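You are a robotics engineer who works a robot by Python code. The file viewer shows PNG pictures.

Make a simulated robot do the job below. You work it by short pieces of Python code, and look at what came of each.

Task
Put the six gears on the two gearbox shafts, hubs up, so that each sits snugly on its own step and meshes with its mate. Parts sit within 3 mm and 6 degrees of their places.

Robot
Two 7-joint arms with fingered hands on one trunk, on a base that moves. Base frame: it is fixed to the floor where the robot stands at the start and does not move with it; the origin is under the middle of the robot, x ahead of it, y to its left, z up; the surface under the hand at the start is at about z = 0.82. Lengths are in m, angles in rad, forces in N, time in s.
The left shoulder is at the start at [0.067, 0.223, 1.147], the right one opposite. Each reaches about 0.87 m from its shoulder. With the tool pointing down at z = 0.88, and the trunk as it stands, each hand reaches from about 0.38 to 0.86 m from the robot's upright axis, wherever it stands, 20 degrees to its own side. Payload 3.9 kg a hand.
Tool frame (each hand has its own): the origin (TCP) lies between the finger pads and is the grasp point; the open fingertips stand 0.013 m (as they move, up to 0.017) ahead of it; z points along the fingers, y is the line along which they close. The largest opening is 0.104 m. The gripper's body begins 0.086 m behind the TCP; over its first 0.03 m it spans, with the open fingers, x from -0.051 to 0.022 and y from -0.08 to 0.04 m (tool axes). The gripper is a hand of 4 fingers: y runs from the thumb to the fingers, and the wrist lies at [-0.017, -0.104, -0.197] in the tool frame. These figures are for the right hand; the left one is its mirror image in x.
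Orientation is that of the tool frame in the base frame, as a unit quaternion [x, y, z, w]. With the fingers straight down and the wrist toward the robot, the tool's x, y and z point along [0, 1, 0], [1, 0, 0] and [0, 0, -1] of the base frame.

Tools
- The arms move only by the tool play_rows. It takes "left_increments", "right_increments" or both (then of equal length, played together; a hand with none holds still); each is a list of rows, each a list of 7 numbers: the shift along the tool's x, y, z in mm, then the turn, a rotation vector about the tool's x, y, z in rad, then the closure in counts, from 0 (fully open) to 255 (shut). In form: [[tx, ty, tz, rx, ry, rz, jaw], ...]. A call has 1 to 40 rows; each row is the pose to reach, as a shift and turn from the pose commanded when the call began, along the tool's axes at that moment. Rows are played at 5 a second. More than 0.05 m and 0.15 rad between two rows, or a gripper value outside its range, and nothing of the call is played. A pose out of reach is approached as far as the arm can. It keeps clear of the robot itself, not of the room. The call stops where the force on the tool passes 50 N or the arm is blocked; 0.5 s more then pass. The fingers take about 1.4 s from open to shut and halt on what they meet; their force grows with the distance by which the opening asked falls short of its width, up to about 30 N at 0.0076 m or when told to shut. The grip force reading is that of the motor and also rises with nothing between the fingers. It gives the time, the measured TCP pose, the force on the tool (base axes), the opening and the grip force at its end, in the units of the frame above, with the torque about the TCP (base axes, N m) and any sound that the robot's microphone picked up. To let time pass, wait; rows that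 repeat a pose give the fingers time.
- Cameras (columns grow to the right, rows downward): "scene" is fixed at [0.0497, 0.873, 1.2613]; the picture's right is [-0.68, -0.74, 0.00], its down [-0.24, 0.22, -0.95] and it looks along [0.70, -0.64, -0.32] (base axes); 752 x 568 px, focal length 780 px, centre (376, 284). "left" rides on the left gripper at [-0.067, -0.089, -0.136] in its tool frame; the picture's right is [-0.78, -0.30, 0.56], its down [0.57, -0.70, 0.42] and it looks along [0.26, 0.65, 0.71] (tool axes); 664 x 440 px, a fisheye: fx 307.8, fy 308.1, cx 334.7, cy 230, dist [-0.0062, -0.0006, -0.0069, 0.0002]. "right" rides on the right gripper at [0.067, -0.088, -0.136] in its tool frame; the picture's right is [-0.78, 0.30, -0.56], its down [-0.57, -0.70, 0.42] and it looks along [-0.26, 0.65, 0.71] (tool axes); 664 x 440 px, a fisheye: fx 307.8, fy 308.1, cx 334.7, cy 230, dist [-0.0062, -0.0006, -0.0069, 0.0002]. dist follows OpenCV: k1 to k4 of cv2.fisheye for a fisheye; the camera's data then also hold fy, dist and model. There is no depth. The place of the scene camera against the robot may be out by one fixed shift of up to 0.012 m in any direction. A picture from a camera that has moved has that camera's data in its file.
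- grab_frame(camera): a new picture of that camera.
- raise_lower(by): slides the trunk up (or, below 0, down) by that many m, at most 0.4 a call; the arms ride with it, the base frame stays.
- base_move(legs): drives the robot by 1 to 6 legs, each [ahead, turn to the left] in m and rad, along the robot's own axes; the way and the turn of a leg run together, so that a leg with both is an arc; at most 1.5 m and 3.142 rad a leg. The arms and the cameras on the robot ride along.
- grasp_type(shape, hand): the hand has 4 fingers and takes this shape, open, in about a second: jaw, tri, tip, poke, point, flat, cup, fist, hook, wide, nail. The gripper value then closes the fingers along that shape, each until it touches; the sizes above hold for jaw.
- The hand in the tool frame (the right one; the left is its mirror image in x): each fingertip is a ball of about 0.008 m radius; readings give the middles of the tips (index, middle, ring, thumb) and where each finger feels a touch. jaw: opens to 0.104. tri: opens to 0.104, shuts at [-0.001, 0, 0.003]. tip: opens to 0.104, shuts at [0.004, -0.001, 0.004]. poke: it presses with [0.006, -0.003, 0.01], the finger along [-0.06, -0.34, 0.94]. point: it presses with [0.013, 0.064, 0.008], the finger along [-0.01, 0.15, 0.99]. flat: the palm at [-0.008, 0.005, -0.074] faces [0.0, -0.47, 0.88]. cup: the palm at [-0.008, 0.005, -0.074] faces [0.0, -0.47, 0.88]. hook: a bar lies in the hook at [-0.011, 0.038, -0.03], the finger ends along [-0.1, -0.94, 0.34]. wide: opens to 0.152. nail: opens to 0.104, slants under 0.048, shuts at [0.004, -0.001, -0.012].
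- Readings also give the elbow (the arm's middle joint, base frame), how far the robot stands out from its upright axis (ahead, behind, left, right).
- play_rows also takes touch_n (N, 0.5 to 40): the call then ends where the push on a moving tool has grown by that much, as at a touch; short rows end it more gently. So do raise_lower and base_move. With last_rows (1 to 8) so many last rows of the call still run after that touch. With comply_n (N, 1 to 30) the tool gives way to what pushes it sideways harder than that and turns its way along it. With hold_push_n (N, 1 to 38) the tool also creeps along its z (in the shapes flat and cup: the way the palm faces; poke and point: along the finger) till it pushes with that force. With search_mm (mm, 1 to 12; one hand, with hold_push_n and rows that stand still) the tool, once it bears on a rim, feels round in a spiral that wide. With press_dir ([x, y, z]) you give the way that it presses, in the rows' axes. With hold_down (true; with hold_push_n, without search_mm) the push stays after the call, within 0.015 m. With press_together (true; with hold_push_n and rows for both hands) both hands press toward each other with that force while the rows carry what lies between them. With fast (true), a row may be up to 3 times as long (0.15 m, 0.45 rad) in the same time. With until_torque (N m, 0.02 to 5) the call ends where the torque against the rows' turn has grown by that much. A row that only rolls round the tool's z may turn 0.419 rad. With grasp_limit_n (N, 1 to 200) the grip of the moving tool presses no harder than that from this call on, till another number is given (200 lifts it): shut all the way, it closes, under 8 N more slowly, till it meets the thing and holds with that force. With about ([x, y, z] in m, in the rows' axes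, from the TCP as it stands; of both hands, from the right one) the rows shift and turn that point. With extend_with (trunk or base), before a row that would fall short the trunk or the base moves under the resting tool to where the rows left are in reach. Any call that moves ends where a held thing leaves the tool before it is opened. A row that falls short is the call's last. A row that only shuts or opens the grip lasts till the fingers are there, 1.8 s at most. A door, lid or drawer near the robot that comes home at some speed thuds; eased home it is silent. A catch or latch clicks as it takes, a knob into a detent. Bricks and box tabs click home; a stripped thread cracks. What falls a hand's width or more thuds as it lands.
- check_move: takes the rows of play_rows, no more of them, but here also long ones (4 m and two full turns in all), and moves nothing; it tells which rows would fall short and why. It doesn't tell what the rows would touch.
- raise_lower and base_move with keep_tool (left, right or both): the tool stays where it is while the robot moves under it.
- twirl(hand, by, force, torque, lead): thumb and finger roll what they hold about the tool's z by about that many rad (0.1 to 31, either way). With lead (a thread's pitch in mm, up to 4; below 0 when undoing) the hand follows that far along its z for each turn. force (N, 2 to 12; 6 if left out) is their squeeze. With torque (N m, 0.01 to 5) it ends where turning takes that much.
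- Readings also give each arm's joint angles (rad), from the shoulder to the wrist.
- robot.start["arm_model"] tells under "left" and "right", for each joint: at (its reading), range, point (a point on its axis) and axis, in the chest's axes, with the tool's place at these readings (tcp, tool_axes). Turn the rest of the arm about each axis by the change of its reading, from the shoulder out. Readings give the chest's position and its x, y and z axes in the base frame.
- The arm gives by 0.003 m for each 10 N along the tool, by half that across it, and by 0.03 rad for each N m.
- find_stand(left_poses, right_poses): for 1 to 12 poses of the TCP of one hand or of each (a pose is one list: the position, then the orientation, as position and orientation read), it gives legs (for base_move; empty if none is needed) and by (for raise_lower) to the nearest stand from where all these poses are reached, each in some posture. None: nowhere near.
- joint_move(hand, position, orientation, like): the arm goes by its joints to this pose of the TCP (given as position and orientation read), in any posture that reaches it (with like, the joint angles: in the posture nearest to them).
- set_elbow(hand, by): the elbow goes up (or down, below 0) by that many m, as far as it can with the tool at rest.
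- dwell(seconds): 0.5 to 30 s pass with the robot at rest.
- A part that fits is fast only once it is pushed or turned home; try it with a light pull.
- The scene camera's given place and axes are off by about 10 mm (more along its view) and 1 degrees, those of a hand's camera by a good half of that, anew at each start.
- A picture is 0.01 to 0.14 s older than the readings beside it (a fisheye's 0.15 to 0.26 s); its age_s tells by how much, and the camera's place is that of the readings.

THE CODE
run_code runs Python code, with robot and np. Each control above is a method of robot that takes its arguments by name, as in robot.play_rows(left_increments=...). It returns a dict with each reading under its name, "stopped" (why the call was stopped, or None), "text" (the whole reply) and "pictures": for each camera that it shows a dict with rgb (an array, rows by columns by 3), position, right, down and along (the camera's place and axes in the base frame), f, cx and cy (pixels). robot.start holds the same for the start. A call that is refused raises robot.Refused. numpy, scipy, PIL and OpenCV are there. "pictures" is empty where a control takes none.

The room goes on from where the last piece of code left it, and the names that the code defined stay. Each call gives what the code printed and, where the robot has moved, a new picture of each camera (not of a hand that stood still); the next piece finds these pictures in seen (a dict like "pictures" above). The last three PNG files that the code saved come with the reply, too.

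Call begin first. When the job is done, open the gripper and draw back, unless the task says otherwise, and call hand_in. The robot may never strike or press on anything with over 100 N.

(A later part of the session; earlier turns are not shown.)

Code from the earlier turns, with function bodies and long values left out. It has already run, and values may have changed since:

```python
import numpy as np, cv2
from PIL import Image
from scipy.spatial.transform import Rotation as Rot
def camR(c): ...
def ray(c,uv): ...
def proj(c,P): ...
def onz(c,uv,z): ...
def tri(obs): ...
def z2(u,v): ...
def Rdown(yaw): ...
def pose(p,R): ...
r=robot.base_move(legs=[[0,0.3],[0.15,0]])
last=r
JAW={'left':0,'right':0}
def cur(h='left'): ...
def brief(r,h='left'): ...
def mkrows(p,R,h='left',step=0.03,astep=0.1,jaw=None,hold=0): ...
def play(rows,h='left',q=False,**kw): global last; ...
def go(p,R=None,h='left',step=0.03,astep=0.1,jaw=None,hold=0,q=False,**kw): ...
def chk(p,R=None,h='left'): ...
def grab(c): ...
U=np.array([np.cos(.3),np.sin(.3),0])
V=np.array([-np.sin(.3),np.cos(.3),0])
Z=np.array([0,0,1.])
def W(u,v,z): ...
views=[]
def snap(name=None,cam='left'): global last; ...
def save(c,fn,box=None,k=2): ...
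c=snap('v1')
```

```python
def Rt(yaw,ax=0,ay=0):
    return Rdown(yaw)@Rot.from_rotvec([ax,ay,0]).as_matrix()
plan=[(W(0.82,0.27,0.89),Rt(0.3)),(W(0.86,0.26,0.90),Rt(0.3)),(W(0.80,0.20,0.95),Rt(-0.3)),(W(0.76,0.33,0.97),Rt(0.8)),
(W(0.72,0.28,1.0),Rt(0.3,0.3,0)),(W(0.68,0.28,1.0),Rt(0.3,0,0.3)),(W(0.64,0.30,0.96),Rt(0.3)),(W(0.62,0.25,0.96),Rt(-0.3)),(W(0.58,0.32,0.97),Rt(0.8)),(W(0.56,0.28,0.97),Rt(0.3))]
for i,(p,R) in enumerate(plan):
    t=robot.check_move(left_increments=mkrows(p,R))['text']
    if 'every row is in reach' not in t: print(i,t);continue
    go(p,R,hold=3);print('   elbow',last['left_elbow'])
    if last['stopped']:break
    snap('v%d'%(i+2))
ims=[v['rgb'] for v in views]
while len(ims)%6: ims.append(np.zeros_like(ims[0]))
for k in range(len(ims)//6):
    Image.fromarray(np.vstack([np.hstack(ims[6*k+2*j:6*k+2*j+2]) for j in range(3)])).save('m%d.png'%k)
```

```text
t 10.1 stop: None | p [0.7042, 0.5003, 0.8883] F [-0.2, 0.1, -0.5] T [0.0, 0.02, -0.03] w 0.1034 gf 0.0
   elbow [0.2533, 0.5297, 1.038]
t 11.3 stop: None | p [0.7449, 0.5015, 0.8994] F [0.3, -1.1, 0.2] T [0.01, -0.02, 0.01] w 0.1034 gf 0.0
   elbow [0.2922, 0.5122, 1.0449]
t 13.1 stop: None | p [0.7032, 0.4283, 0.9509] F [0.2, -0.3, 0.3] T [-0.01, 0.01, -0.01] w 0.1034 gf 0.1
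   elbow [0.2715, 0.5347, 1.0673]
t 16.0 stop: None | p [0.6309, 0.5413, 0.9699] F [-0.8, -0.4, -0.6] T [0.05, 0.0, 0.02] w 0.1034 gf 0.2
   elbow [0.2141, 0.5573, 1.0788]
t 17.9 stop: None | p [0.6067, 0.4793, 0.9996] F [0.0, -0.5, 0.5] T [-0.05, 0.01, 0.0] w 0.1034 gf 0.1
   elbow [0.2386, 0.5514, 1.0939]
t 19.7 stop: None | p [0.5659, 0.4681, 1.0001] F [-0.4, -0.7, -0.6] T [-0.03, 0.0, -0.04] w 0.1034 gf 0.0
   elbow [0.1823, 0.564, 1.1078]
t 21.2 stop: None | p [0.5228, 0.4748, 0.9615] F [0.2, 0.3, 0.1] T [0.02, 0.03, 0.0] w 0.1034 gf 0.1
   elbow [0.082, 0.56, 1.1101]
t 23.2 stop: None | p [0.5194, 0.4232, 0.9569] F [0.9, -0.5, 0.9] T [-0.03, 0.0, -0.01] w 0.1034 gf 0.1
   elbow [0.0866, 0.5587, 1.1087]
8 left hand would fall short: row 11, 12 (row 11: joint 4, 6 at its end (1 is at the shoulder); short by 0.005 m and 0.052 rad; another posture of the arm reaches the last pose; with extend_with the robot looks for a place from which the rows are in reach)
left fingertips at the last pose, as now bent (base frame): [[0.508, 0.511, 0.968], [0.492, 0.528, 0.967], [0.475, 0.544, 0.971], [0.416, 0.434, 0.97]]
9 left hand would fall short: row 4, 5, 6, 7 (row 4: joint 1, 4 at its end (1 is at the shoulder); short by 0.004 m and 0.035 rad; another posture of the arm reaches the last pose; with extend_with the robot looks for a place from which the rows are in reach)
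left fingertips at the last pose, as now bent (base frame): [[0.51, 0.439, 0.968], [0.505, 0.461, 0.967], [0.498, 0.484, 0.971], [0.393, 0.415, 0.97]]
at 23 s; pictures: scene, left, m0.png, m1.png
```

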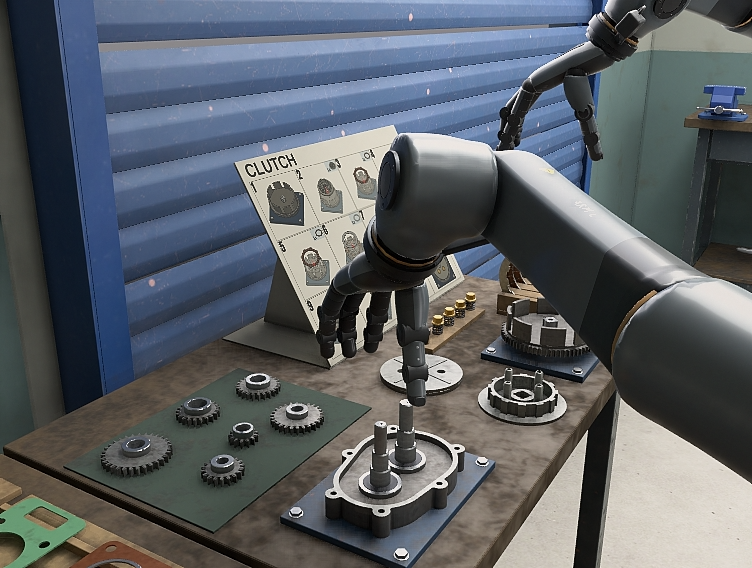

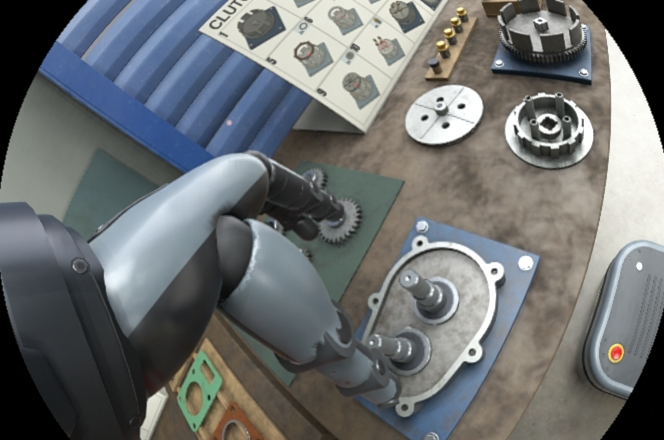

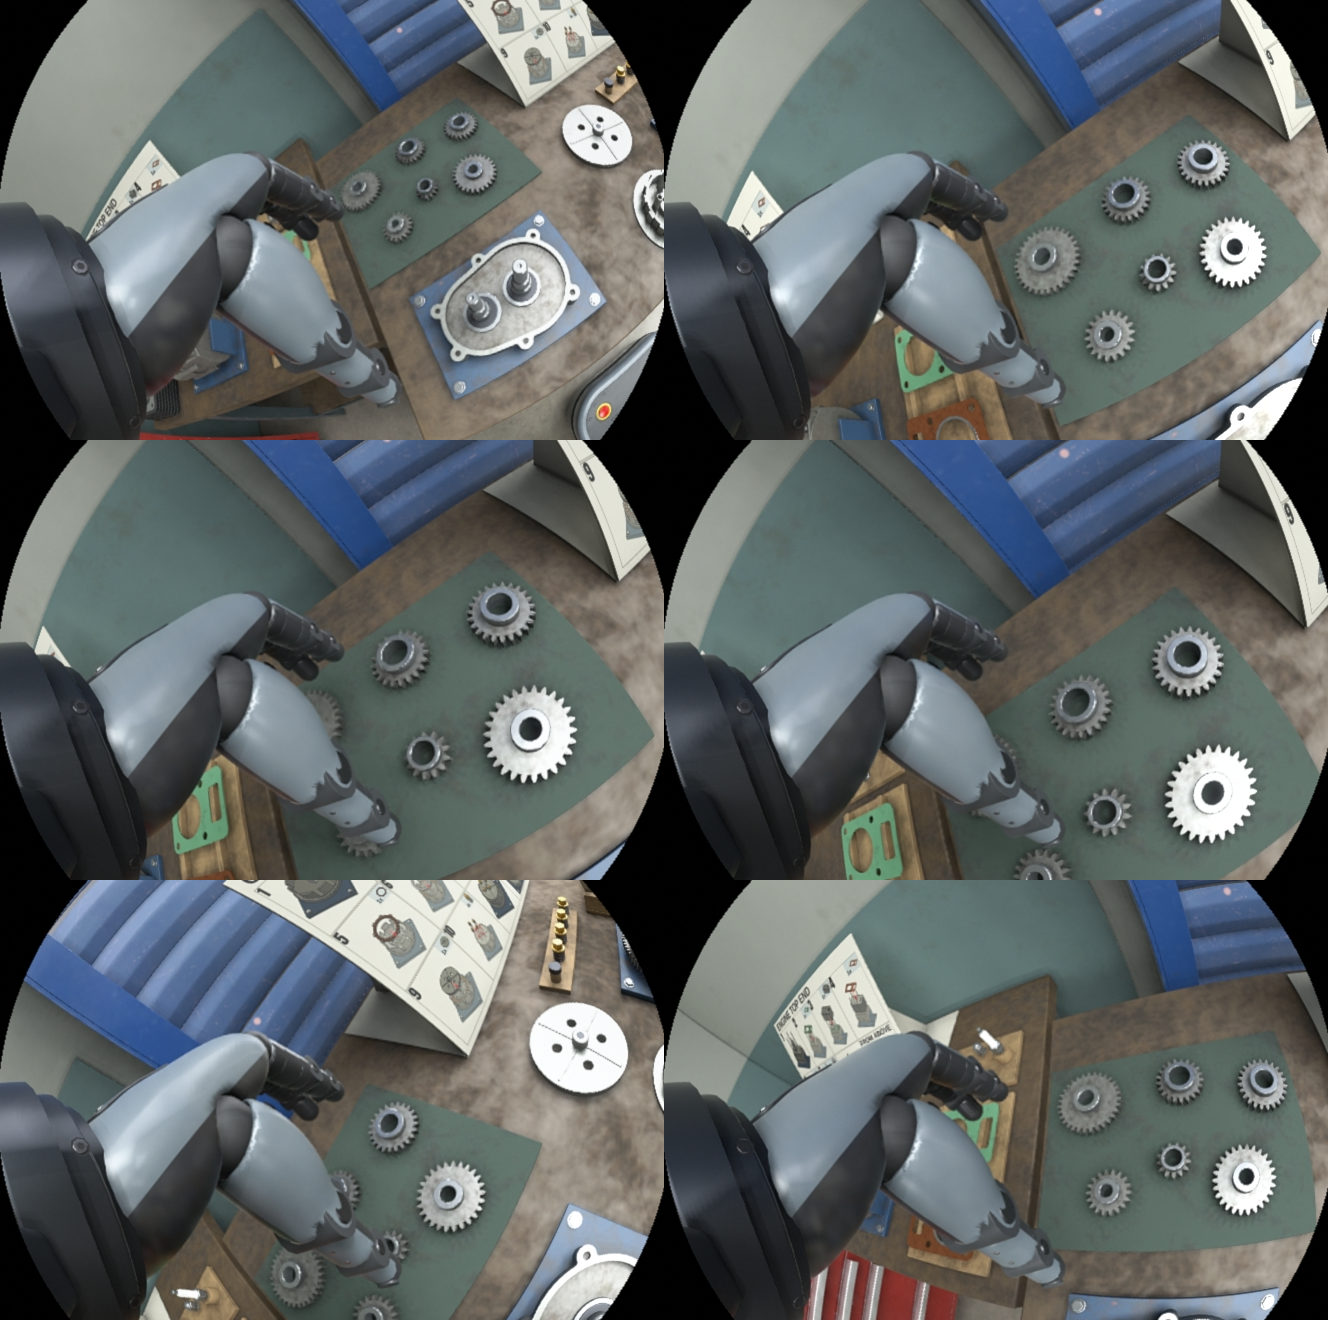

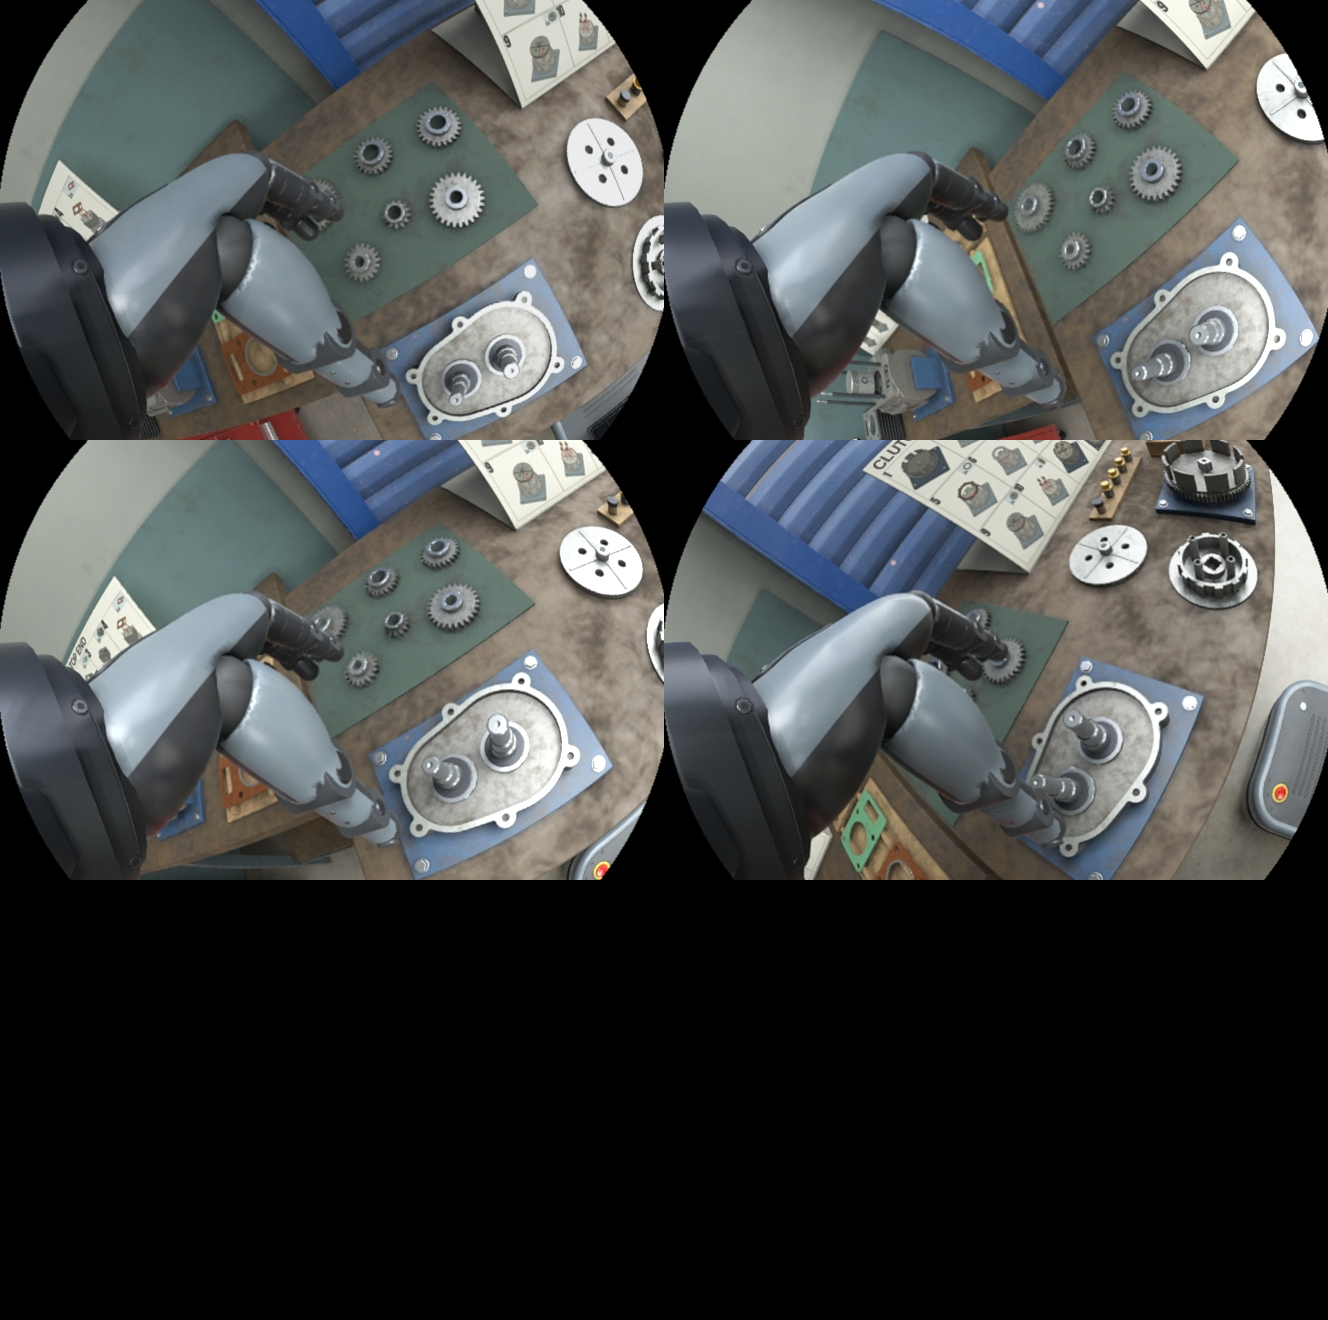

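```python
def ortho(c,z,u0=0.48,u1=0.98,v0=-0.05,v1=0.42,res=0.0007,interp=cv2.INTER_CUBIC):
    us=np.arange(u1,u0,-res);vs=np.arange(v1,v0,-res)
    uu,vv=np.meshgrid(us,vs,indexing='ij')
    P=uu[...,None]*U+vv[...,None]*V+z*Z
    px=proj(c,P.reshape(-1,3)).reshape(P.shape[:2]+(2,)).astype(np.float32)
    return cv2.remap(c['rgb'],px[...,0],px[...,1],interp),px,P
hm=np.full((440,664),255,np.uint8)
cv2.fillPoly(hm,[np.array([(0,190),(90,215),(150,170),(250,142),(300,165),(352,205),(345,228),(315,250),(360,320),(410,385),(400,415),(370,412),(280,372),(215,320),(160,400),(150,440),(0,440)])],0)
yy,xx=np.mgrid[:440,:664];hm[np.hypot(xx-334.7,yy-230)>322]=0;hm[:4]=0;hm[-4:]=0
sift=cv2.SIFT_create(contrastThreshold=0.01)
def feats(c,mask=hm):
    o,px,P=ortho(c,0.825)
    m=cv2.remap(mask,px[...,0],px[...,1],cv2.INTER_NEAREST);m=cv2.erode(m,np.ones((11,11),np.uint8))
    g=cv2.cvtColor(o,cv2.COLOR_RGB2GRAY)
    kp,de=sift.detectAndCompute(g,m)
    xy=np.array([k.pt for k in kp],np.float32)
    uv=cv2.remap(px,xy[None,:,0],xy[None,:,1],cv2.INTER_LINEAR)[0]
    return xy,uv,de
F=[feats(c) for c in views]
print([len(f[0]) for f in F])
bf=cv2.BFMatcher()
def match(fa,fb,tol=25):
    ms=bf.knnMatch(fa[2],fb[2],k=2);out=[]
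    for a,b in ms:
        if a.distance<0.75*b.distance and np.linalg.norm(fa[0][a.queryIdx]-fb[0][a.trainIdx])<tol: out.append((a.queryIdx,a.trainIdx))
    return out
M={}
for i in range(len(views)):
    for j in range(i+1,len(views)):
        M[i,j]=match(F[i],F[j])
print({k:len(v) for k,v in M.items()})
for c in views: print(c['tR'].T@(c['position']-c['tp']),(c['tR'].T@camR(c)).T.ravel())
```

```text
[1966, 1135, 755, 683, 1264, 1097, 1956, 2031, 1942, 1442]
{(0, 1): 77, (0, 2): 60, (0, 3): 35, (0, 4): 153, (0, 5): 61, (0, 6): 311, (0, 7): 275, (0, 8): 610, (0, 9): 413, (1, 2): 178, (1, 3): 126, (1, 4): 126, (1, 5): 279, (1, 6): 152, (1, 7): 58, (1, 8): 62, (1, 9): 27, (2, 3): 162, (2, 4): 122, (2, 5): 167, (2, 6): 128, (2, 7): 62, (2, 8): 53, (2, 9): 30, (3, 4): 60, (3, 5): 115, (3, 6): 74, (3, 7): 32, (3, 8): 35, (3, 9): 15, (4, 5): 133, (4, 6): 342, (4, 7): 156, (4, 8): 156, (4, 9): 98, (5, 6): 163, (5, 7): 52, (5, 8): 42, (5, 9): 12, (6, 7): 231, (6, 8): 314, (6, 9): 203, (7, 8): 353, (7, 9): 174, (8, 9): 344}
[-0.0686 -0.0889 -0.1367] [-0.7759 -0.2971  0.5565  0.5736 -0.6994  0.4265  0.2624  0.6501  0.7131]
[-0.0685 -0.0879 -0.1344] [-0.7765 -0.2951  0.5568  0.5709 -0.7036  0.4232  0.2668  0.6465  0.7148]
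[-0.0673 -0.0888 -0.1348] [-0.7759 -0.2968  0.5568  0.5729 -0.7011  0.4245  0.2644  0.6483  0.714 ]
[-0.0671 -0.0886 -0.1373] [-0.7766 -0.2958  0.5564  0.5715 -0.7024  0.4242  0.2653  0.6474  0.7144]
[-0.066  -0.0862 -0.1363] [-0.7762 -0.297   0.5563  0.5728 -0.7013  0.4245  0.264   0.6481  0.7144]
[-0.07   -0.0897 -0.1352] [-0.7751 -0.2965  0.5581  0.5731 -0.7017  0.4232  0.2661  0.6478  0.7138]
[-0.0683 -0.0906 -0.1365] [-0.7755 -0.2961  0.5575  0.5723 -0.7025  0.423   0.2664  0.6471  0.7143]
[-0.0679 -0.0886 -0.1371] [-0.7763 -0.2976  0.5557  0.572  -0.703   0.4227  0.2649  0.646   0.716 ]
[-0.0667 -0.0882 -0.1344] [-0.7747 -0.2973  0.5581  0.5744 -0.6998  0.4244  0.2644  0.6494  0.7129]
[-0.0679 -0.0881 -0.1372] [-0.7768 -0.2958  0.5561  0.5717 -0.7014  0.4256  0.2642  0.6485  0.7139]
at 23 s; pictures: none, as the robot has not moved
```

```python
from scipy.sparse import lil_matrix
def tracks(F,M,minlen=3):
    par={}
    def fd(a):
        while par.setdefault(a,a)!=a:
            par[a]=par[par[a]];a=par[a]
        return a
    for (i,j),ms in M.items():
        for a,b in ms: par[fd((i,a))]=fd((j,b))
    g={}
    for k in list(par): g.setdefault(fd(k),[]).append(k)
    return [sorted(t) for t in g.values() if len(t)>=minlen and len({i for i,_ in t})==len(t)]
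T=tracks(F,M);print(len(T))
def adj(c,d):
    c2=dict(c);Rc=camR(c);c2['position']=c['position']+Rc@d[:3];Rn=Rc@Rot.from_rotvec(d[3:]).as_matrix()
    c2['right'],c2['down'],c2['along']=Rn.T;return c2
def orthon(c):
    c=dict(c);u_,_,vt=np.linalg.svd(camR(c));c['right'],c['down'],c['along']=(u_@vt).T;return c
def BA(cams,T,F,sp=0.001,sr=0.002,it=12,verbose=True):
    nv=len(cams)
    obs=np.array([(i,k,*F[i][1][a]) for k,t in enumerate(T) for i,a in t])
    ci=obs[:,0].astype(int);pi=obs[:,1].astype(int);uv=obs[:,2:]
    X=np.array([tri([(cams[i],F[i][1][a]) for i,a in t])[0] for t in T])
    x=np.zeros(6+6*nv)
    def pr(x,X):
        o=np.zeros((len(ci),2))
        for i in range(nv):
            m=ci==i;o[m]=proj(adj(cams[i],x[:6]+x[6+6*i:12+6*i]),X[pi[m]])
        return o
    prior=np.r_[[1/0.01]*3,[1/0.02]*3,np.tile([1/sp]*3+[1/sr]*3,nv)]
    for n in range(it):
        p0=pr(x,X);e=(uv-p0);en=np.linalg.norm(e,axis=1)
        sg=0.3;cs=max(0.4,4*0.6**n);w=1/(1+(en/cs)**2)**2/sg**2
        Jc=np.zeros((len(ci),2,len(x)))
        for k in range(6):
            d=np.zeros_like(x);d[k]=1e-6;j=(pr(x+d,X)-p0)/1e-6;Jc[:,:,k]=j;Jc[np.arange(len(ci)),:,6+6*ci+k]=j
        Jp=np.stack([(pr(x,X+1e-6*np.eye(3)[k])-p0)/1e-6 for k in range(3)],2)
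        A=np.einsum('n,nia,nib->ab',w,Jc,Jc,optimize=True)+np.diag(prior**2);b=np.einsum('n,nia,ni->a',w,Jc,e)-prior**2*x
        Dm=np.zeros((len(X),3,3))+np.eye(3)*1e2;np.add.at(Dm,pi,np.einsum('n,nia,nib->nab',w,Jp,Jp))
        B=np.zeros((len(X),len(x),3));np.add.at(B,pi,np.einsum('n,nia,nib->nab',w,Jc,Jp))
        bp=np.zeros((len(X),3));np.add.at(bp,pi,np.einsum('n,nia,ni->na',w,Jp,e))
        Di=np.linalg.inv(Dm);BD=B@Di
        S=A-np.einsum('pak,pbk->ab',BD,B,optimize=True);dx=np.linalg.solve(S,b-np.einsum('pak,pk->a',BD,bp))
        X=X+np.einsum('pij,pj->pi',Di,bp-np.einsum('pak,a->pk',B,dx));x=x+dx
    if verbose:
        print('median err',np.median(en),'mount',x[:3]*1000,x[3:6],'sd',np.sqrt(np.diag(np.linalg.inv(S)))[:6]*1000)
        print((x[6:].reshape(-1,6)*1000).round(2))
    return x,X,[adj(cams[i],x[:6]+x[6+6*i:12+6*i]) for i in range(nv)]
camsA=[orthon(c) for c in views]
xA,XA,cA=BA(camsA,T,F)
mp=np.mean([c['tR'].T@(c['position']-c['tp']) for c in views],0);mR=Rot.from_matrix([c['tR'].T@camR(c) for c in camsA]).mean().as_matrix()
def fromtcp(c):
    c=dict(c);c['position']=c['tp']+c['tR']@mp;c['right'],c['down'],c['along']=(c['tR']@mR).T;return c
xB,XB,cB=BA([fromtcp(c) for c in views],T,F)
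for X in (XA,XB):
    h,e=np.histogram(X[:,2],np.arange(0.81,0.85,0.001));print(list(zip(e.round(3),h)))
```

```text
869
median err 0.12641455648226765 mount [-7.098  -1.7383  0.8117] [ 0.0017 -0.0004 -0.0029] sd [1.4546 1.2972 1.6354 2.3175 2.0927 2.6998]
[[ 0.79 -0.59  0.83 -3.73  0.35  1.92]
 [-0.32  0.07  0.88 -0.22  2.58  0.87]
 [-0.01 -0.9  -0.63 -0.08 -0.05  0.21]
 [ 0.51  0.69  0.49 -0.95 -0.98 -0.37]
 [-0.08 -0.34  0.44  0.62  0.21  0.22]
 [-0.94  0.88 -0.25  1.07 -0.52 -2.64]
 [-0.11 -0.15 -0.07  1.89 -0.67  0.35]
 [ 0.01 -0.19  0.3   0.66 -0.17 -0.21]
 [ 0.5  -0.38 -0.88  0.03  0.01 -0.85]
 [-0.4   0.89 -1.1   0.72 -0.76  0.47]]
median err 0.12643619021776145 mount [-5.9977  3.005   2.9764] [ 0.0045 -0.0004 -0.0014] sd [1.4521 1.2947 1.637  2.3188 2.0944 2.7044]
[[ 0.67 -0.95  0.46 -0.53  1.12  2.32]
 [ 0.7  -0.02  2.04 -2.26  2.02 -0.66]
 [-0.04  0.09 -0.27  0.45  0.2   0.54]
 [-0.94  0.71 -0.88 -1.42 -1.11 -1.38]
 [-0.84 -1.01  0.68  0.88  0.26  0.83]
 [ 0.11  0.52  0.01  0.76 -0.48 -2.48]
 [ 0.2   0.51 -0.62  0.35 -1.7   0.8 ]
 [ 0.41 -0.71 -0.15 -1.01  0.88 -0.88]
 [-0.16  0.7   1.19  1.7  -0.58  1.14]
 [-0.18  0.18 -2.43  1.13 -0.61 -0.25]]
[(np.float64(0.81), np.int64(0)), (np.float64(0.811), np.int64(0)), (np.float64(0.812), np.int64(1)), (np.float64(0.813), np.int64(1)), (np.float64(0.814), np.int64(3)), (np.float64(0.815), np.int64(3)), (np.float64(0.816), np.int64(9)), (np.float64(0.817), np.int64(25)), (np.float64(0.818), np.int64(87)), (np.float64(0.819), np.int64(235)), (np.float64(0.82), np.int64(72)), (np.float64(0.821), np.int64(29)), (np.float64(0.822), np.int64(10)), (np.float64(0.823), np.int64(10)), (np.float64(0.824), np.int64(8)), (np.float64(0.825), np.int64(5)), (np.float64(0.826), np.int64(1)), (np.float64(0.827), np.int64(10)), (np.float64(0.828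), np.int64(18)), (np.float64(0.829), np.int64(25)), (np.float64(0.83), np.int64(47)), (np.float64(0.831), np.int64(46)), (np.float64(0.832), np.int64(17)), (np.float64(0.833), np.int64(7)), (np.float64(0.834), np.int64(9)), (np.float64(0.835), np.int64(6)), (np.float64(0.836), np.int64(3)), (np.float64(0.837), np.int64(7)), (np.float64(0.838), np.int64(3)), (np.float64(0.839), np.int64(1)), (np.float64(0.84), np.int64(2)), (np.float64(0.841), np.int64(5)), (np.float64(0.842), np.int64(13)), (np.float64(0.843), np.int64(67)), (np.float64(0.844), np.int64(13)), (np.float64(0.845), np.int64(9)), (np.float64(0.846), np.int64(1)), (np.float64(0.847), np.int64(5)), (np.float64(0.848), np.int64(0))]
[(np.float64(0.81), np.int64(2)), (np.float64(0.811), np.int64(2)), (np.float64(0.812), np.int64(3)), (np.float64(0.813), np.int64(10)), (np.float64(0.814), np.int64(31)), (np.float64(0.815), np.int64(98)), (np.float64(0.816), np.int64(227)), (np.float64(0.817), np.int64(63)), (np.float64(0.818), np.int64(26)), (np.float64(0.819), np.int64(13)), (np.float64(0.82), np.int64(9)), (np.float64(0.821), np.int64(9)), (np.float64(0.822), np.int64(4)), (np.float64(0.823), np.int64(2)), (np.float64(0.824), np.int64(11)), (np.float64(0.825), np.int64(17)), (np.float64(0.826), np.int64(21)), (np.float64(0.827), np.int64(46)), (np.float64(0.828), np.int64(49)), (np.float64(0.829), np.int64(17)), (np.float64(0.83), np.int64(8)), (np.float64(0.831), np.int64(9)), (np.float64(0.832), np.int64(6)), (np.float64(0.833), np.int64(3)), (np.float64(0.834), np.int64(6)), (np.float64(0.835), np.int64(4)), (np.float64(0.836), np.int64(1)), (np.float64(0.837), np.int64(2)), (np.float64(0.838), np.int64(6)), (np.float64(0.839), np.int64(32)), (np.float64(0.84), np.int64(55)), (np.float64(0.841), np.int64(8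)), (np.float64(0.842), np.int64(6)), (np.float64(0.843), np.int64(4)), (np.float64(0.844), np.int64(2)), (np.float64(0.845), np.int64(0)), (np.float64(0.846), np.int64(8)), (np.float64(0.847), np.int64(11)), (np.float64(0.848), np.int64(13))]
at 23 s; pictures: none, as the robot has not moved
```

```python
def fuse(c):
    a=orthon(c);b=fromtcp(c);o=dict(c);o['position']=(a['position']+b['position'])/2
    o['right'],o['down'],o['along']=Rot.from_matrix([camR(a),camR(b)]).mean().as_matrix().T;return o
xC,XC,cC=BA([fuse(c) for c in views],T,F,sp=0.0007,sr=0.0012)
h,e=np.histogram(XC[:,2],np.arange(0.81,0.85,0.001));print({round(float(a),3):int(b) for a,b in zip(e,h)})
def toUV(p): p=np.atleast_2d(p);return np.c_[p@U,p@V,p[:,2]]
def patch(c,u,v,z,half=0.04,res=0.0002):
    return ortho(c,z,u-half,u+half,v-half,v+half,res)[0]
G0={'A':(0.882,0.328),'B':(0.885,0.224),'C':(0.864,0.138),'D':(0.777,0.176),'E':(0.805,0.241),'F':(0.779,0.302)}
rows=[]
for vi in (1,3,5):
    rows.append(np.hstack([patch(cC[vi],*G0[k],0.838,0.045,0.0003)[:300,:300] for k in G0]))
Image.fromarray(np.vstack(rows)).save('a.png')
```

```text
median err 0.12724550916836663 mount [-6.5739  0.5043  1.6373] [ 0.0029 -0.0008 -0.0019] sd [1.1164 0.9788 1.2551 1.5991 1.4322 1.8679]
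[[ 0.78 -0.61  0.65 -1.79  0.74  1.77]
 [ 0.35  0.11  1.3  -0.86  1.59  0.03]
 [-0.06 -0.37 -0.43  0.27  0.1   0.35]
 [-0.28  0.69 -0.14 -1.11 -0.8  -0.66]
 [-0.42 -0.7   0.59  0.64  0.27  0.53]
 [-0.44  0.45 -0.18  0.47 -0.59 -2.02]
 [ 0.02  0.18 -0.32  0.93 -0.94  0.47]
 [ 0.17 -0.41  0.08 -0.18  0.28 -0.58]
 [ 0.16  0.17  0.16  0.9  -0.24  0.06]
 [-0.31  0.49 -1.7   0.74 -0.42  0.04]]
{0.81: 0, 0.811: 1, 0.812: 2, 0.813: 2, 0.814: 5, 0.815: 9, 0.816: 39, 0.817: 142, 0.818: 193, 0.819: 50, 0.82: 23, 0.821: 11, 0.822: 9, 0.823: 8, 0.824: 4, 0.825: 2, 0.826: 17, 0.827: 12, 0.828: 33, 0.829: 58, 0.83: 33, 0.831: 8, 0.832: 8, 0.833: 8, 0.834: 6, 0.835: 3, 0.836: 7, 0.837: 3, 0.838: 3, 0.839: 1, 0.84: 7, 0.841: 48, 0.842: 39, 0.843: 7, 0.844: 6, 0.845: 4, 0.846: 2, 0.847: 2, 0.848: 6}
at 23 s; pictures: a.png
```

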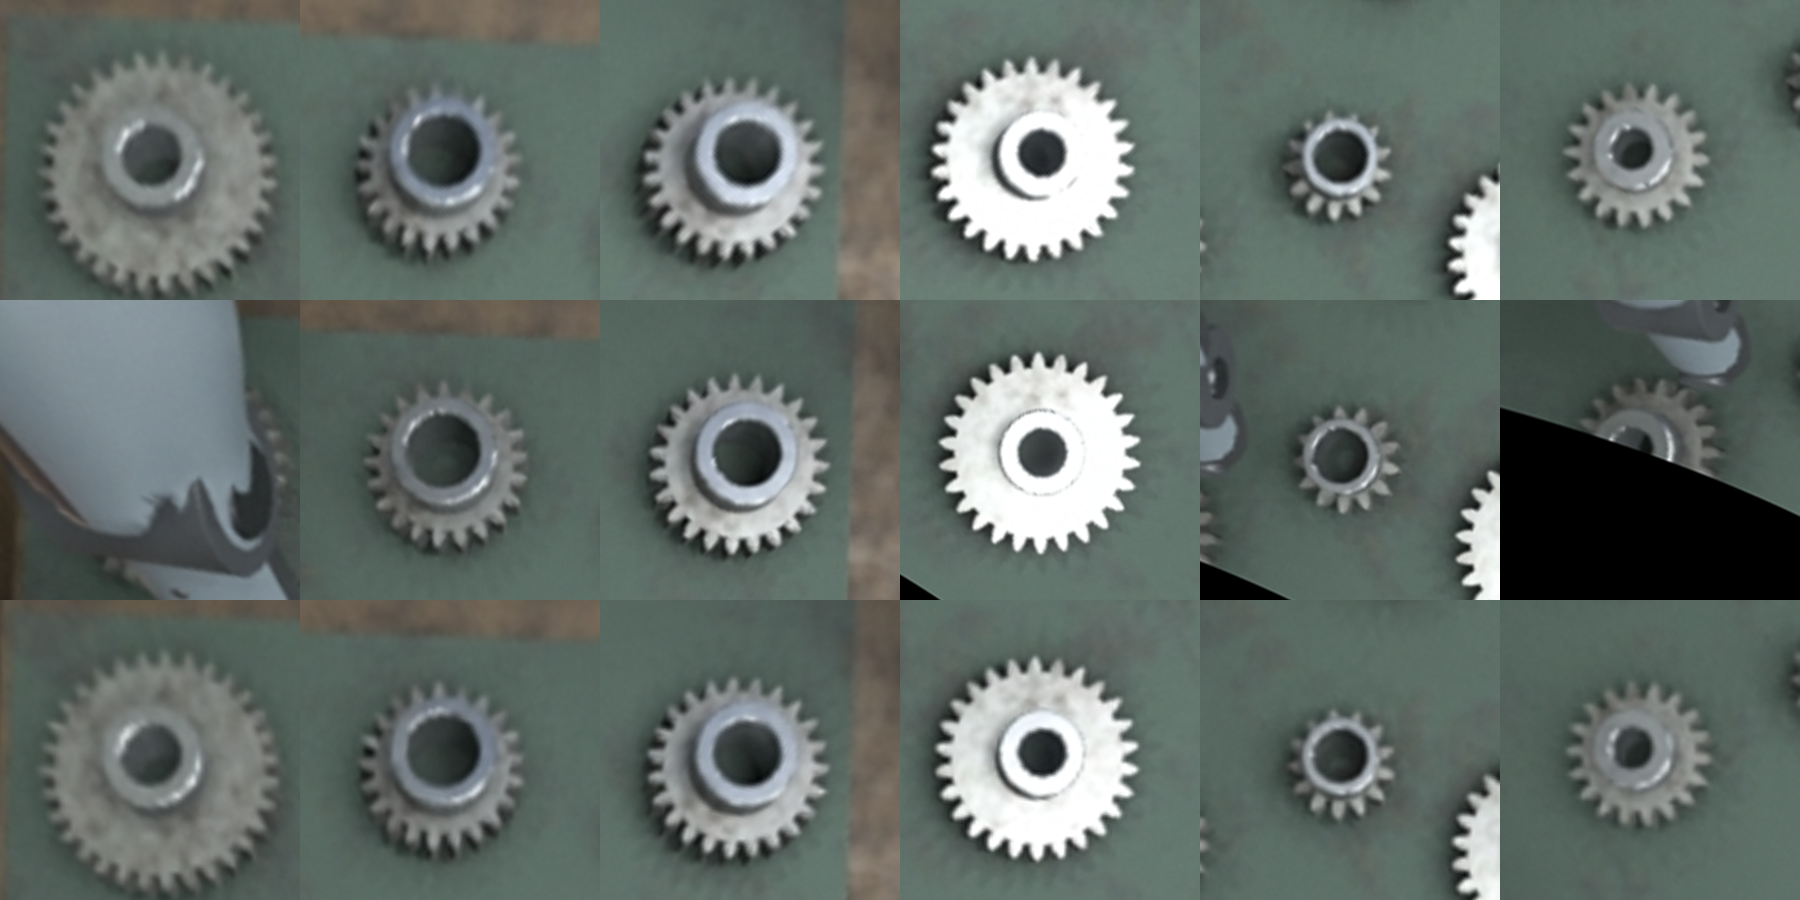

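```python
from scipy.ndimage import map_coordinates,gaussian_filter
from scipy.optimize import minimize
def gray(c):
    if 'g' not in c: c['g']=c['rgb'].astype(float).mean(2)
    return c['g']
def samp(c,P,mask=hm):
    px=proj(c,P.reshape(-1,3));g=map_coordinates(gray(c),[px[:,1],px[:,0]],order=1,mode='nearest')
    if mask is not None and c.get('cam')=='left':
        m=map_coordinates(mask,[px[:,1],px[:,0]],order=0,mode='constant');g[m==0]=np.nan
    return g.reshape(P.shape[:-1])
th=np.linspace(0,2*np.pi,360,endpoint=False);CIR=np.cos(th)[:,None]*U+np.sin(th)[:,None]*V
def ringscore(cs,x,dr=0.0005):
    t=0
    for c in cs:
        C=W(*x[:3]);a=samp(c,C+CIR[::3]*(x[3]+dr));b=samp(c,C+CIR[::3]*(x[3]-dr))
        t+=np.nansum((a-b)/(a+b+20))/120
    return t
bore0={'A':.009,'B':.011,'C':.010,'D':.007,'E':.008,'F':.006}
off={'A':(-1.5,-0.5),'B':(-0.5,2),'C':(-0.7,1),'D':(-0.7,2.5),'E':(-1.5,4),'F':(0.3,5)}
G={}
for k in G0:
    x0=np.array([G0[k][0]+off[k][0]/1e3,G0[k][1]+off[k][1]/1e3,0.838,bore0[k]])*1000
    o=minimize(lambda x:-ringscore(cC[:9],x/1000),x0,method='Nelder-Mead',options=dict(initial_simplex=np.vstack([x0,x0+np.eye(4)*0.7]),xatol=0.02,fatol=1e-4))
    G[k]=o.x/1000
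    # teeth
    best=[]
    Rg={'A':.034,'B':.023,'C':.025,'D':.028,'E':.014,'F':.020}[k]
    for z in np.arange(0.824,0.836,0.0005):
        sp=0;
        for c in cC[:9]:
            g=np.nanmean([samp(c,W(G[k][0],G[k][1],z)+CIR*(Rg+d)) for d in(-0.0005,0,0.0005)],0)
            if np.isnan(g).mean()>0.1: continue
            g=np.nan_to_num(g/np.nanmean(g)-1);sp=sp+np.fft.rfft(g)
        n=10+np.argmax(np.abs(sp[10:45]));best.append((abs(sp[n]),z,n,-np.angle(sp[n])/n))
    print(k,o.x.round(2),'bore',round(2*o.x[3],1),np.array(max(best)))
def side(c,p,half=0.05,z0=0.81,z1=0.92,res=0.00015):
    d=p-c['position'];d[2]=0;d/=np.linalg.norm(d);rr=np.array([d[1],-d[0],0])
    zz,ss=np.meshgrid(np.arange(z1,z0,-res),np.arange(-half,half,res),indexing='ij')
    P=np.array([p[0],p[1],0])+ss[...,None]*rr+zz[...,None]*Z
    px=proj(c,P.reshape(-1,3)).reshape(P.shape[:2]+(2,)).astype(np.float32)
    return cv2.remap(c['rgb'],px[...,0],px[...,1],cv2.INTER_CUBIC)
Image.fromarray(np.vstack([np.hstack([patch(cC[vi],0.615,0.245,z,0.06,0.0003)[:400,:400] for vi in (0,7,8,9)]) for z in (0.908,0.835)])).save('a.png')
```

```text
code11:32: RuntimeWarning: Mean of empty slice
  g=np.nanmean([samp(c,W(G[k][0],G[k][1],z)+CIR*(Rg+d)) for d in(-0.0005,0,0.0005)],0)
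A [881.26 327.86 836.71   8.71] bore 17.4 [91.5441  0.829  31.     -0.0439]
B [885.22 226.05 837.4   10.62] bore 21.2 [296.8863   0.8295  21.       0.0341]
C [863.56 138.7  837.4    9.71] bore 19.4 [509.0224   0.8295  23.       0.0503]
D [776.27 178.46 837.97   6.89] bore 13.8 [691.3448   0.83    26.       0.0109]
E [803.37 243.92 837.58   7.85] bore 15.7 [293.3866   0.83    13.       0.163 ]
F [779.76 307.28 837.4    5.76] bore 11.5 [254.1203   0.8295  18.       0.1187]
at 23 s; pictures: a.png
```

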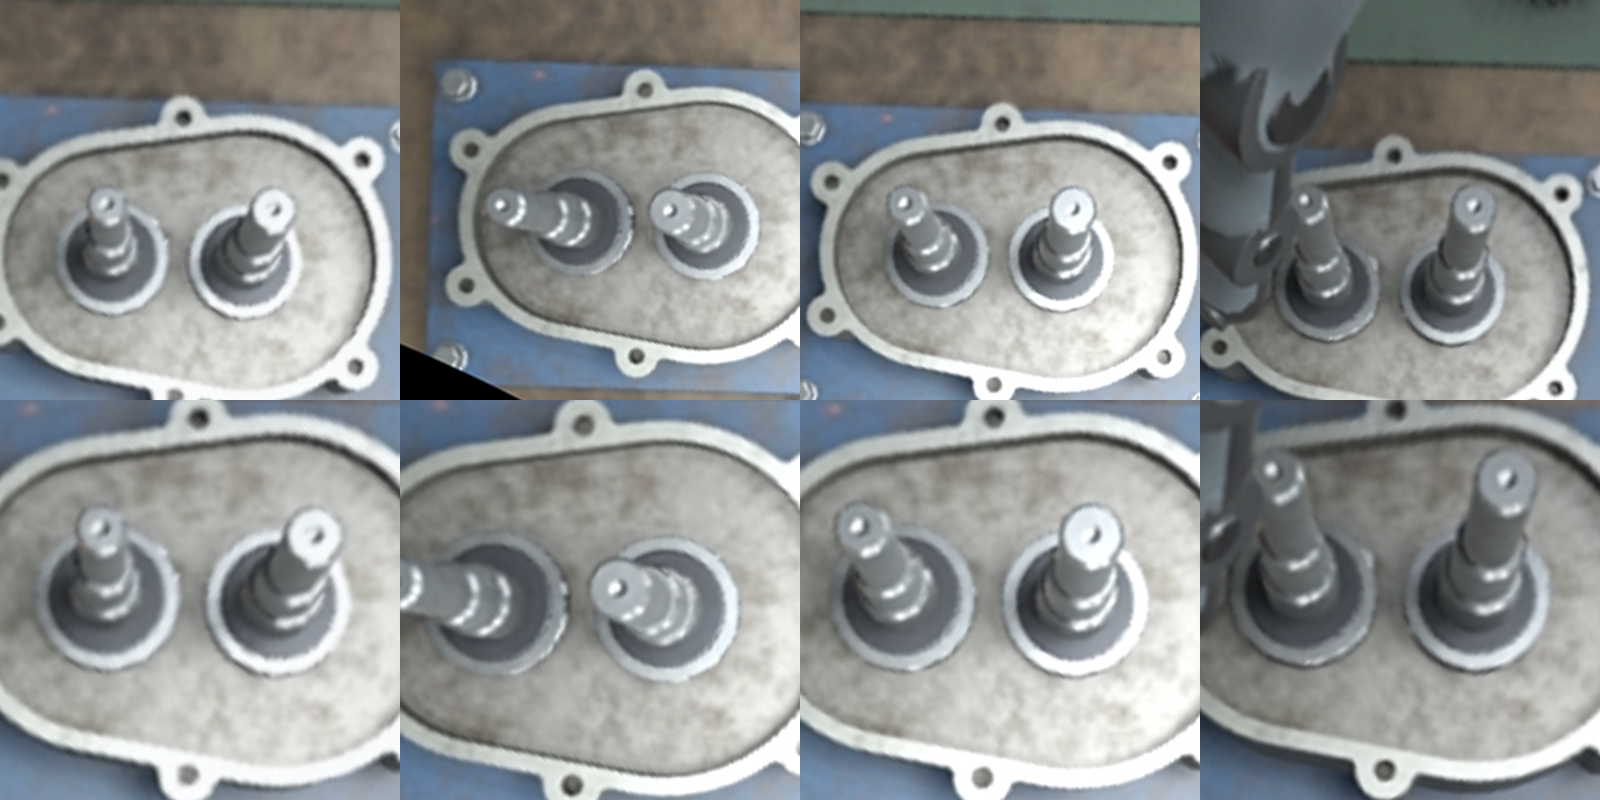

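```python
go(W(0.76,0.27,0.97),Rt(0.3))
TAB={}
for shp in ('tri','tip','nail'):
    last=robot.grasp_type(shape=shp,hand='left');JAW['left']=0
    TAB[shp]=[]
    for j in (0,100,130,160,180,200,220,255):
        play([[0,0,0,0,0,0,j]]*2,q=True)
        print(shp,j,last['left_grip_width'],last['left_grasp_force'],last['left_fingertips'])
        TAB[shp].append((j,last['left_grip_width'],last['left_fingertips']))
        if j==180:
            a=grab('left')['rgb'];b=grab('scene')['rgb']
            Image.fromarray(np.hstack([a,cv2.resize(b[130:460,60:400],(453,440))])).save(shp+'.png')
    play([[0,0,0,0,0,0,0]]*2,q=True)
```

```text
t 25.2 stop: None | p [0.645, 0.4805, 0.9724] F [0.4, -0.2, 0.0] T [-0.01, 0.0, 0.02] w 0.1034 gf 0.0
tri 0 0.1035 0.0 [[-0.0119, 0.0601, 0.003], [0.0112, 0.0598, 0.0039], [0.0295, -0.0068, -0.0536], [-0.0005, -0.0592, 0.0009]]
tri 100 0.0637 0.0 [[-0.0095, 0.0392, 0.0043], [0.0118, 0.0394, 0.0047], [0.0295, -0.0068, -0.0536], [-0.0006, -0.0409, 0.0029]]
tri 130 0.0499 0.0 [[-0.0097, 0.0323, 0.0045], [0.0109, 0.0331, 0.0042], [0.0306, -0.0068, -0.053], [0.001, -0.0343, 0.003]]
tri 160 0.0383 0.1 [[-0.0091, 0.0266, 0.0037], [0.0103, 0.0279, 0.0039], [0.0299, -0.0071, -0.0542], [0.0006, -0.0274, 0.0034]]
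tri 180 0.0281 0.0 [[-0.0097, 0.0222, 0.0041], [0.011, 0.0223, 0.0032], [0.0297, -0.0074, -0.0557], [-0.0003, -0.0196, 0.0017]]
tri 200 0.0226 0.1 [[-0.0084, 0.0185, 0.0033], [0.0109, 0.0193, 0.0042], [0.0295, -0.0071, -0.054], [0.0006, -0.0186, 0.002]]
tri 220 0.0133 0.0 [[-0.0081, 0.015, 0.0038], [0.0104, 0.0139, 0.0039], [0.0295, -0.0071, -0.054], [0.0, -0.0146, 0.0015]]
tri 255 0.0 30.0 [[-0.007, 0.0045, 0.0034], [0.012, 0.0, 0.0022], [0.0305, -0.0072, -0.0565], [0.0009, -0.0032, 0.0011]]
tip 0 0.0898 0.1 [[-0.0126, 0.0578, 0.0037], [0.0116, -0.0032, -0.0454], [0.0295, -0.0073, -0.0542], [-0.0008, -0.0602, 0.001]]
tip 100 0.0671 0.1 [[-0.0097, 0.0391, 0.0051], [0.0116, -0.0032, -0.0454], [0.0295, -0.0073, -0.0542], [0.0, -0.041, 0.0032]]
tip 130 0.0503 0.1 [[-0.0099, 0.032, 0.0036], [0.0114, -0.0032, -0.0459], [0.03, -0.0071, -0.0529], [-0.0002, -0.0345, 0.0028]]
tip 160 0.0383 0.1 [[-0.0083, 0.0256, 0.004], [0.0113, -0.0046, -0.0453], [0.031, -0.007, -0.0548], [-0.0002, -0.0278, 0.003]]
tip 180 0.0323 0.1 [[-0.0093, 0.0222, 0.0047], [0.0115, -0.0024, -0.0464], [0.031, -0.007, -0.0548], [0.0001, -0.0244, 0.0037]]
tip 200 0.0223 0.0 [[-0.008, 0.0178, 0.0033], [0.0115, -0.0024, -0.0464], [0.031, -0.007, -0.0548], [-0.0002, -0.0198, 0.0036]]
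tip 220 0.0139 0.1 [[-0.0075, 0.0133, 0.0048], [0.0117, -0.0038, -0.046], [0.031, -0.007, -0.0548], [0.0, -0.0161, 0.0035]]
tip 255 0.0 29.9 [[-0.0057, -0.0073, -0.0001], [0.0109, -0.0032, -0.0481], [0.0304, -0.0067, -0.0576], [0.0051, 0.001, -0.0016]]
nail 0 0.0922 0.1 [[-0.0121, 0.0581, 0.003], [0.0113, -0.0038, -0.0461], [0.0298, -0.007, -0.0545], [-0.0001, -0.0604, 0.0012]]
nail 100 0.0649 0.0 [[-0.0095, 0.03, -0.0008], [0.0108, -0.0037, -0.0471], [0.0308, -0.0071, -0.0556], [0.0005, -0.032, -0.0006]]
nail 130 0.0506 0.0 [[-0.0095, 0.0285, -0.0092], [0.0108, -0.0037, -0.0471], [0.0296, -0.0069, -0.0554], [-0.0004, -0.03, -0.011]]
nail 160 0.0377 0.1 [[-0.0094, 0.0234, -0.0126], [0.0112, -0.0031, -0.0461], [0.0296, -0.0069, -0.0554], [-0.0004, -0.0259, -0.0135]]
nail 180 0.0303 0.0 [[-0.0084, 0.0211, -0.0127], [0.0108, -0.0029, -0.0465], [0.0301, -0.0067, -0.0542], [-0.0009, -0.0236, -0.0133]]
nail 200 0.0222 0.1 [[-0.0087, 0.0182, -0.0116], [0.0108, -0.0029, -0.0465], [0.0301, -0.0067, -0.0542], [-0.0001, -0.0205, -0.0133]]
nail 220 0.0122 0.1 [[-0.0074, 0.0141, -0.0119], [0.0108, -0.0029, -0.0465], [0.0301, -0.0067, -0.0542], [-0.0013, -0.0146, -0.0134]]
nail 255 0.0 30.1 [[-0.0067, 0.0006, -0.013], [0.0114, -0.0026, -0.0482], [0.0308, -0.0069, -0.0576], [0.0004, -0.0062, -0.0146]]
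at 72 s; pictures: scene, left, tri.png, tip.png, nail.png
```

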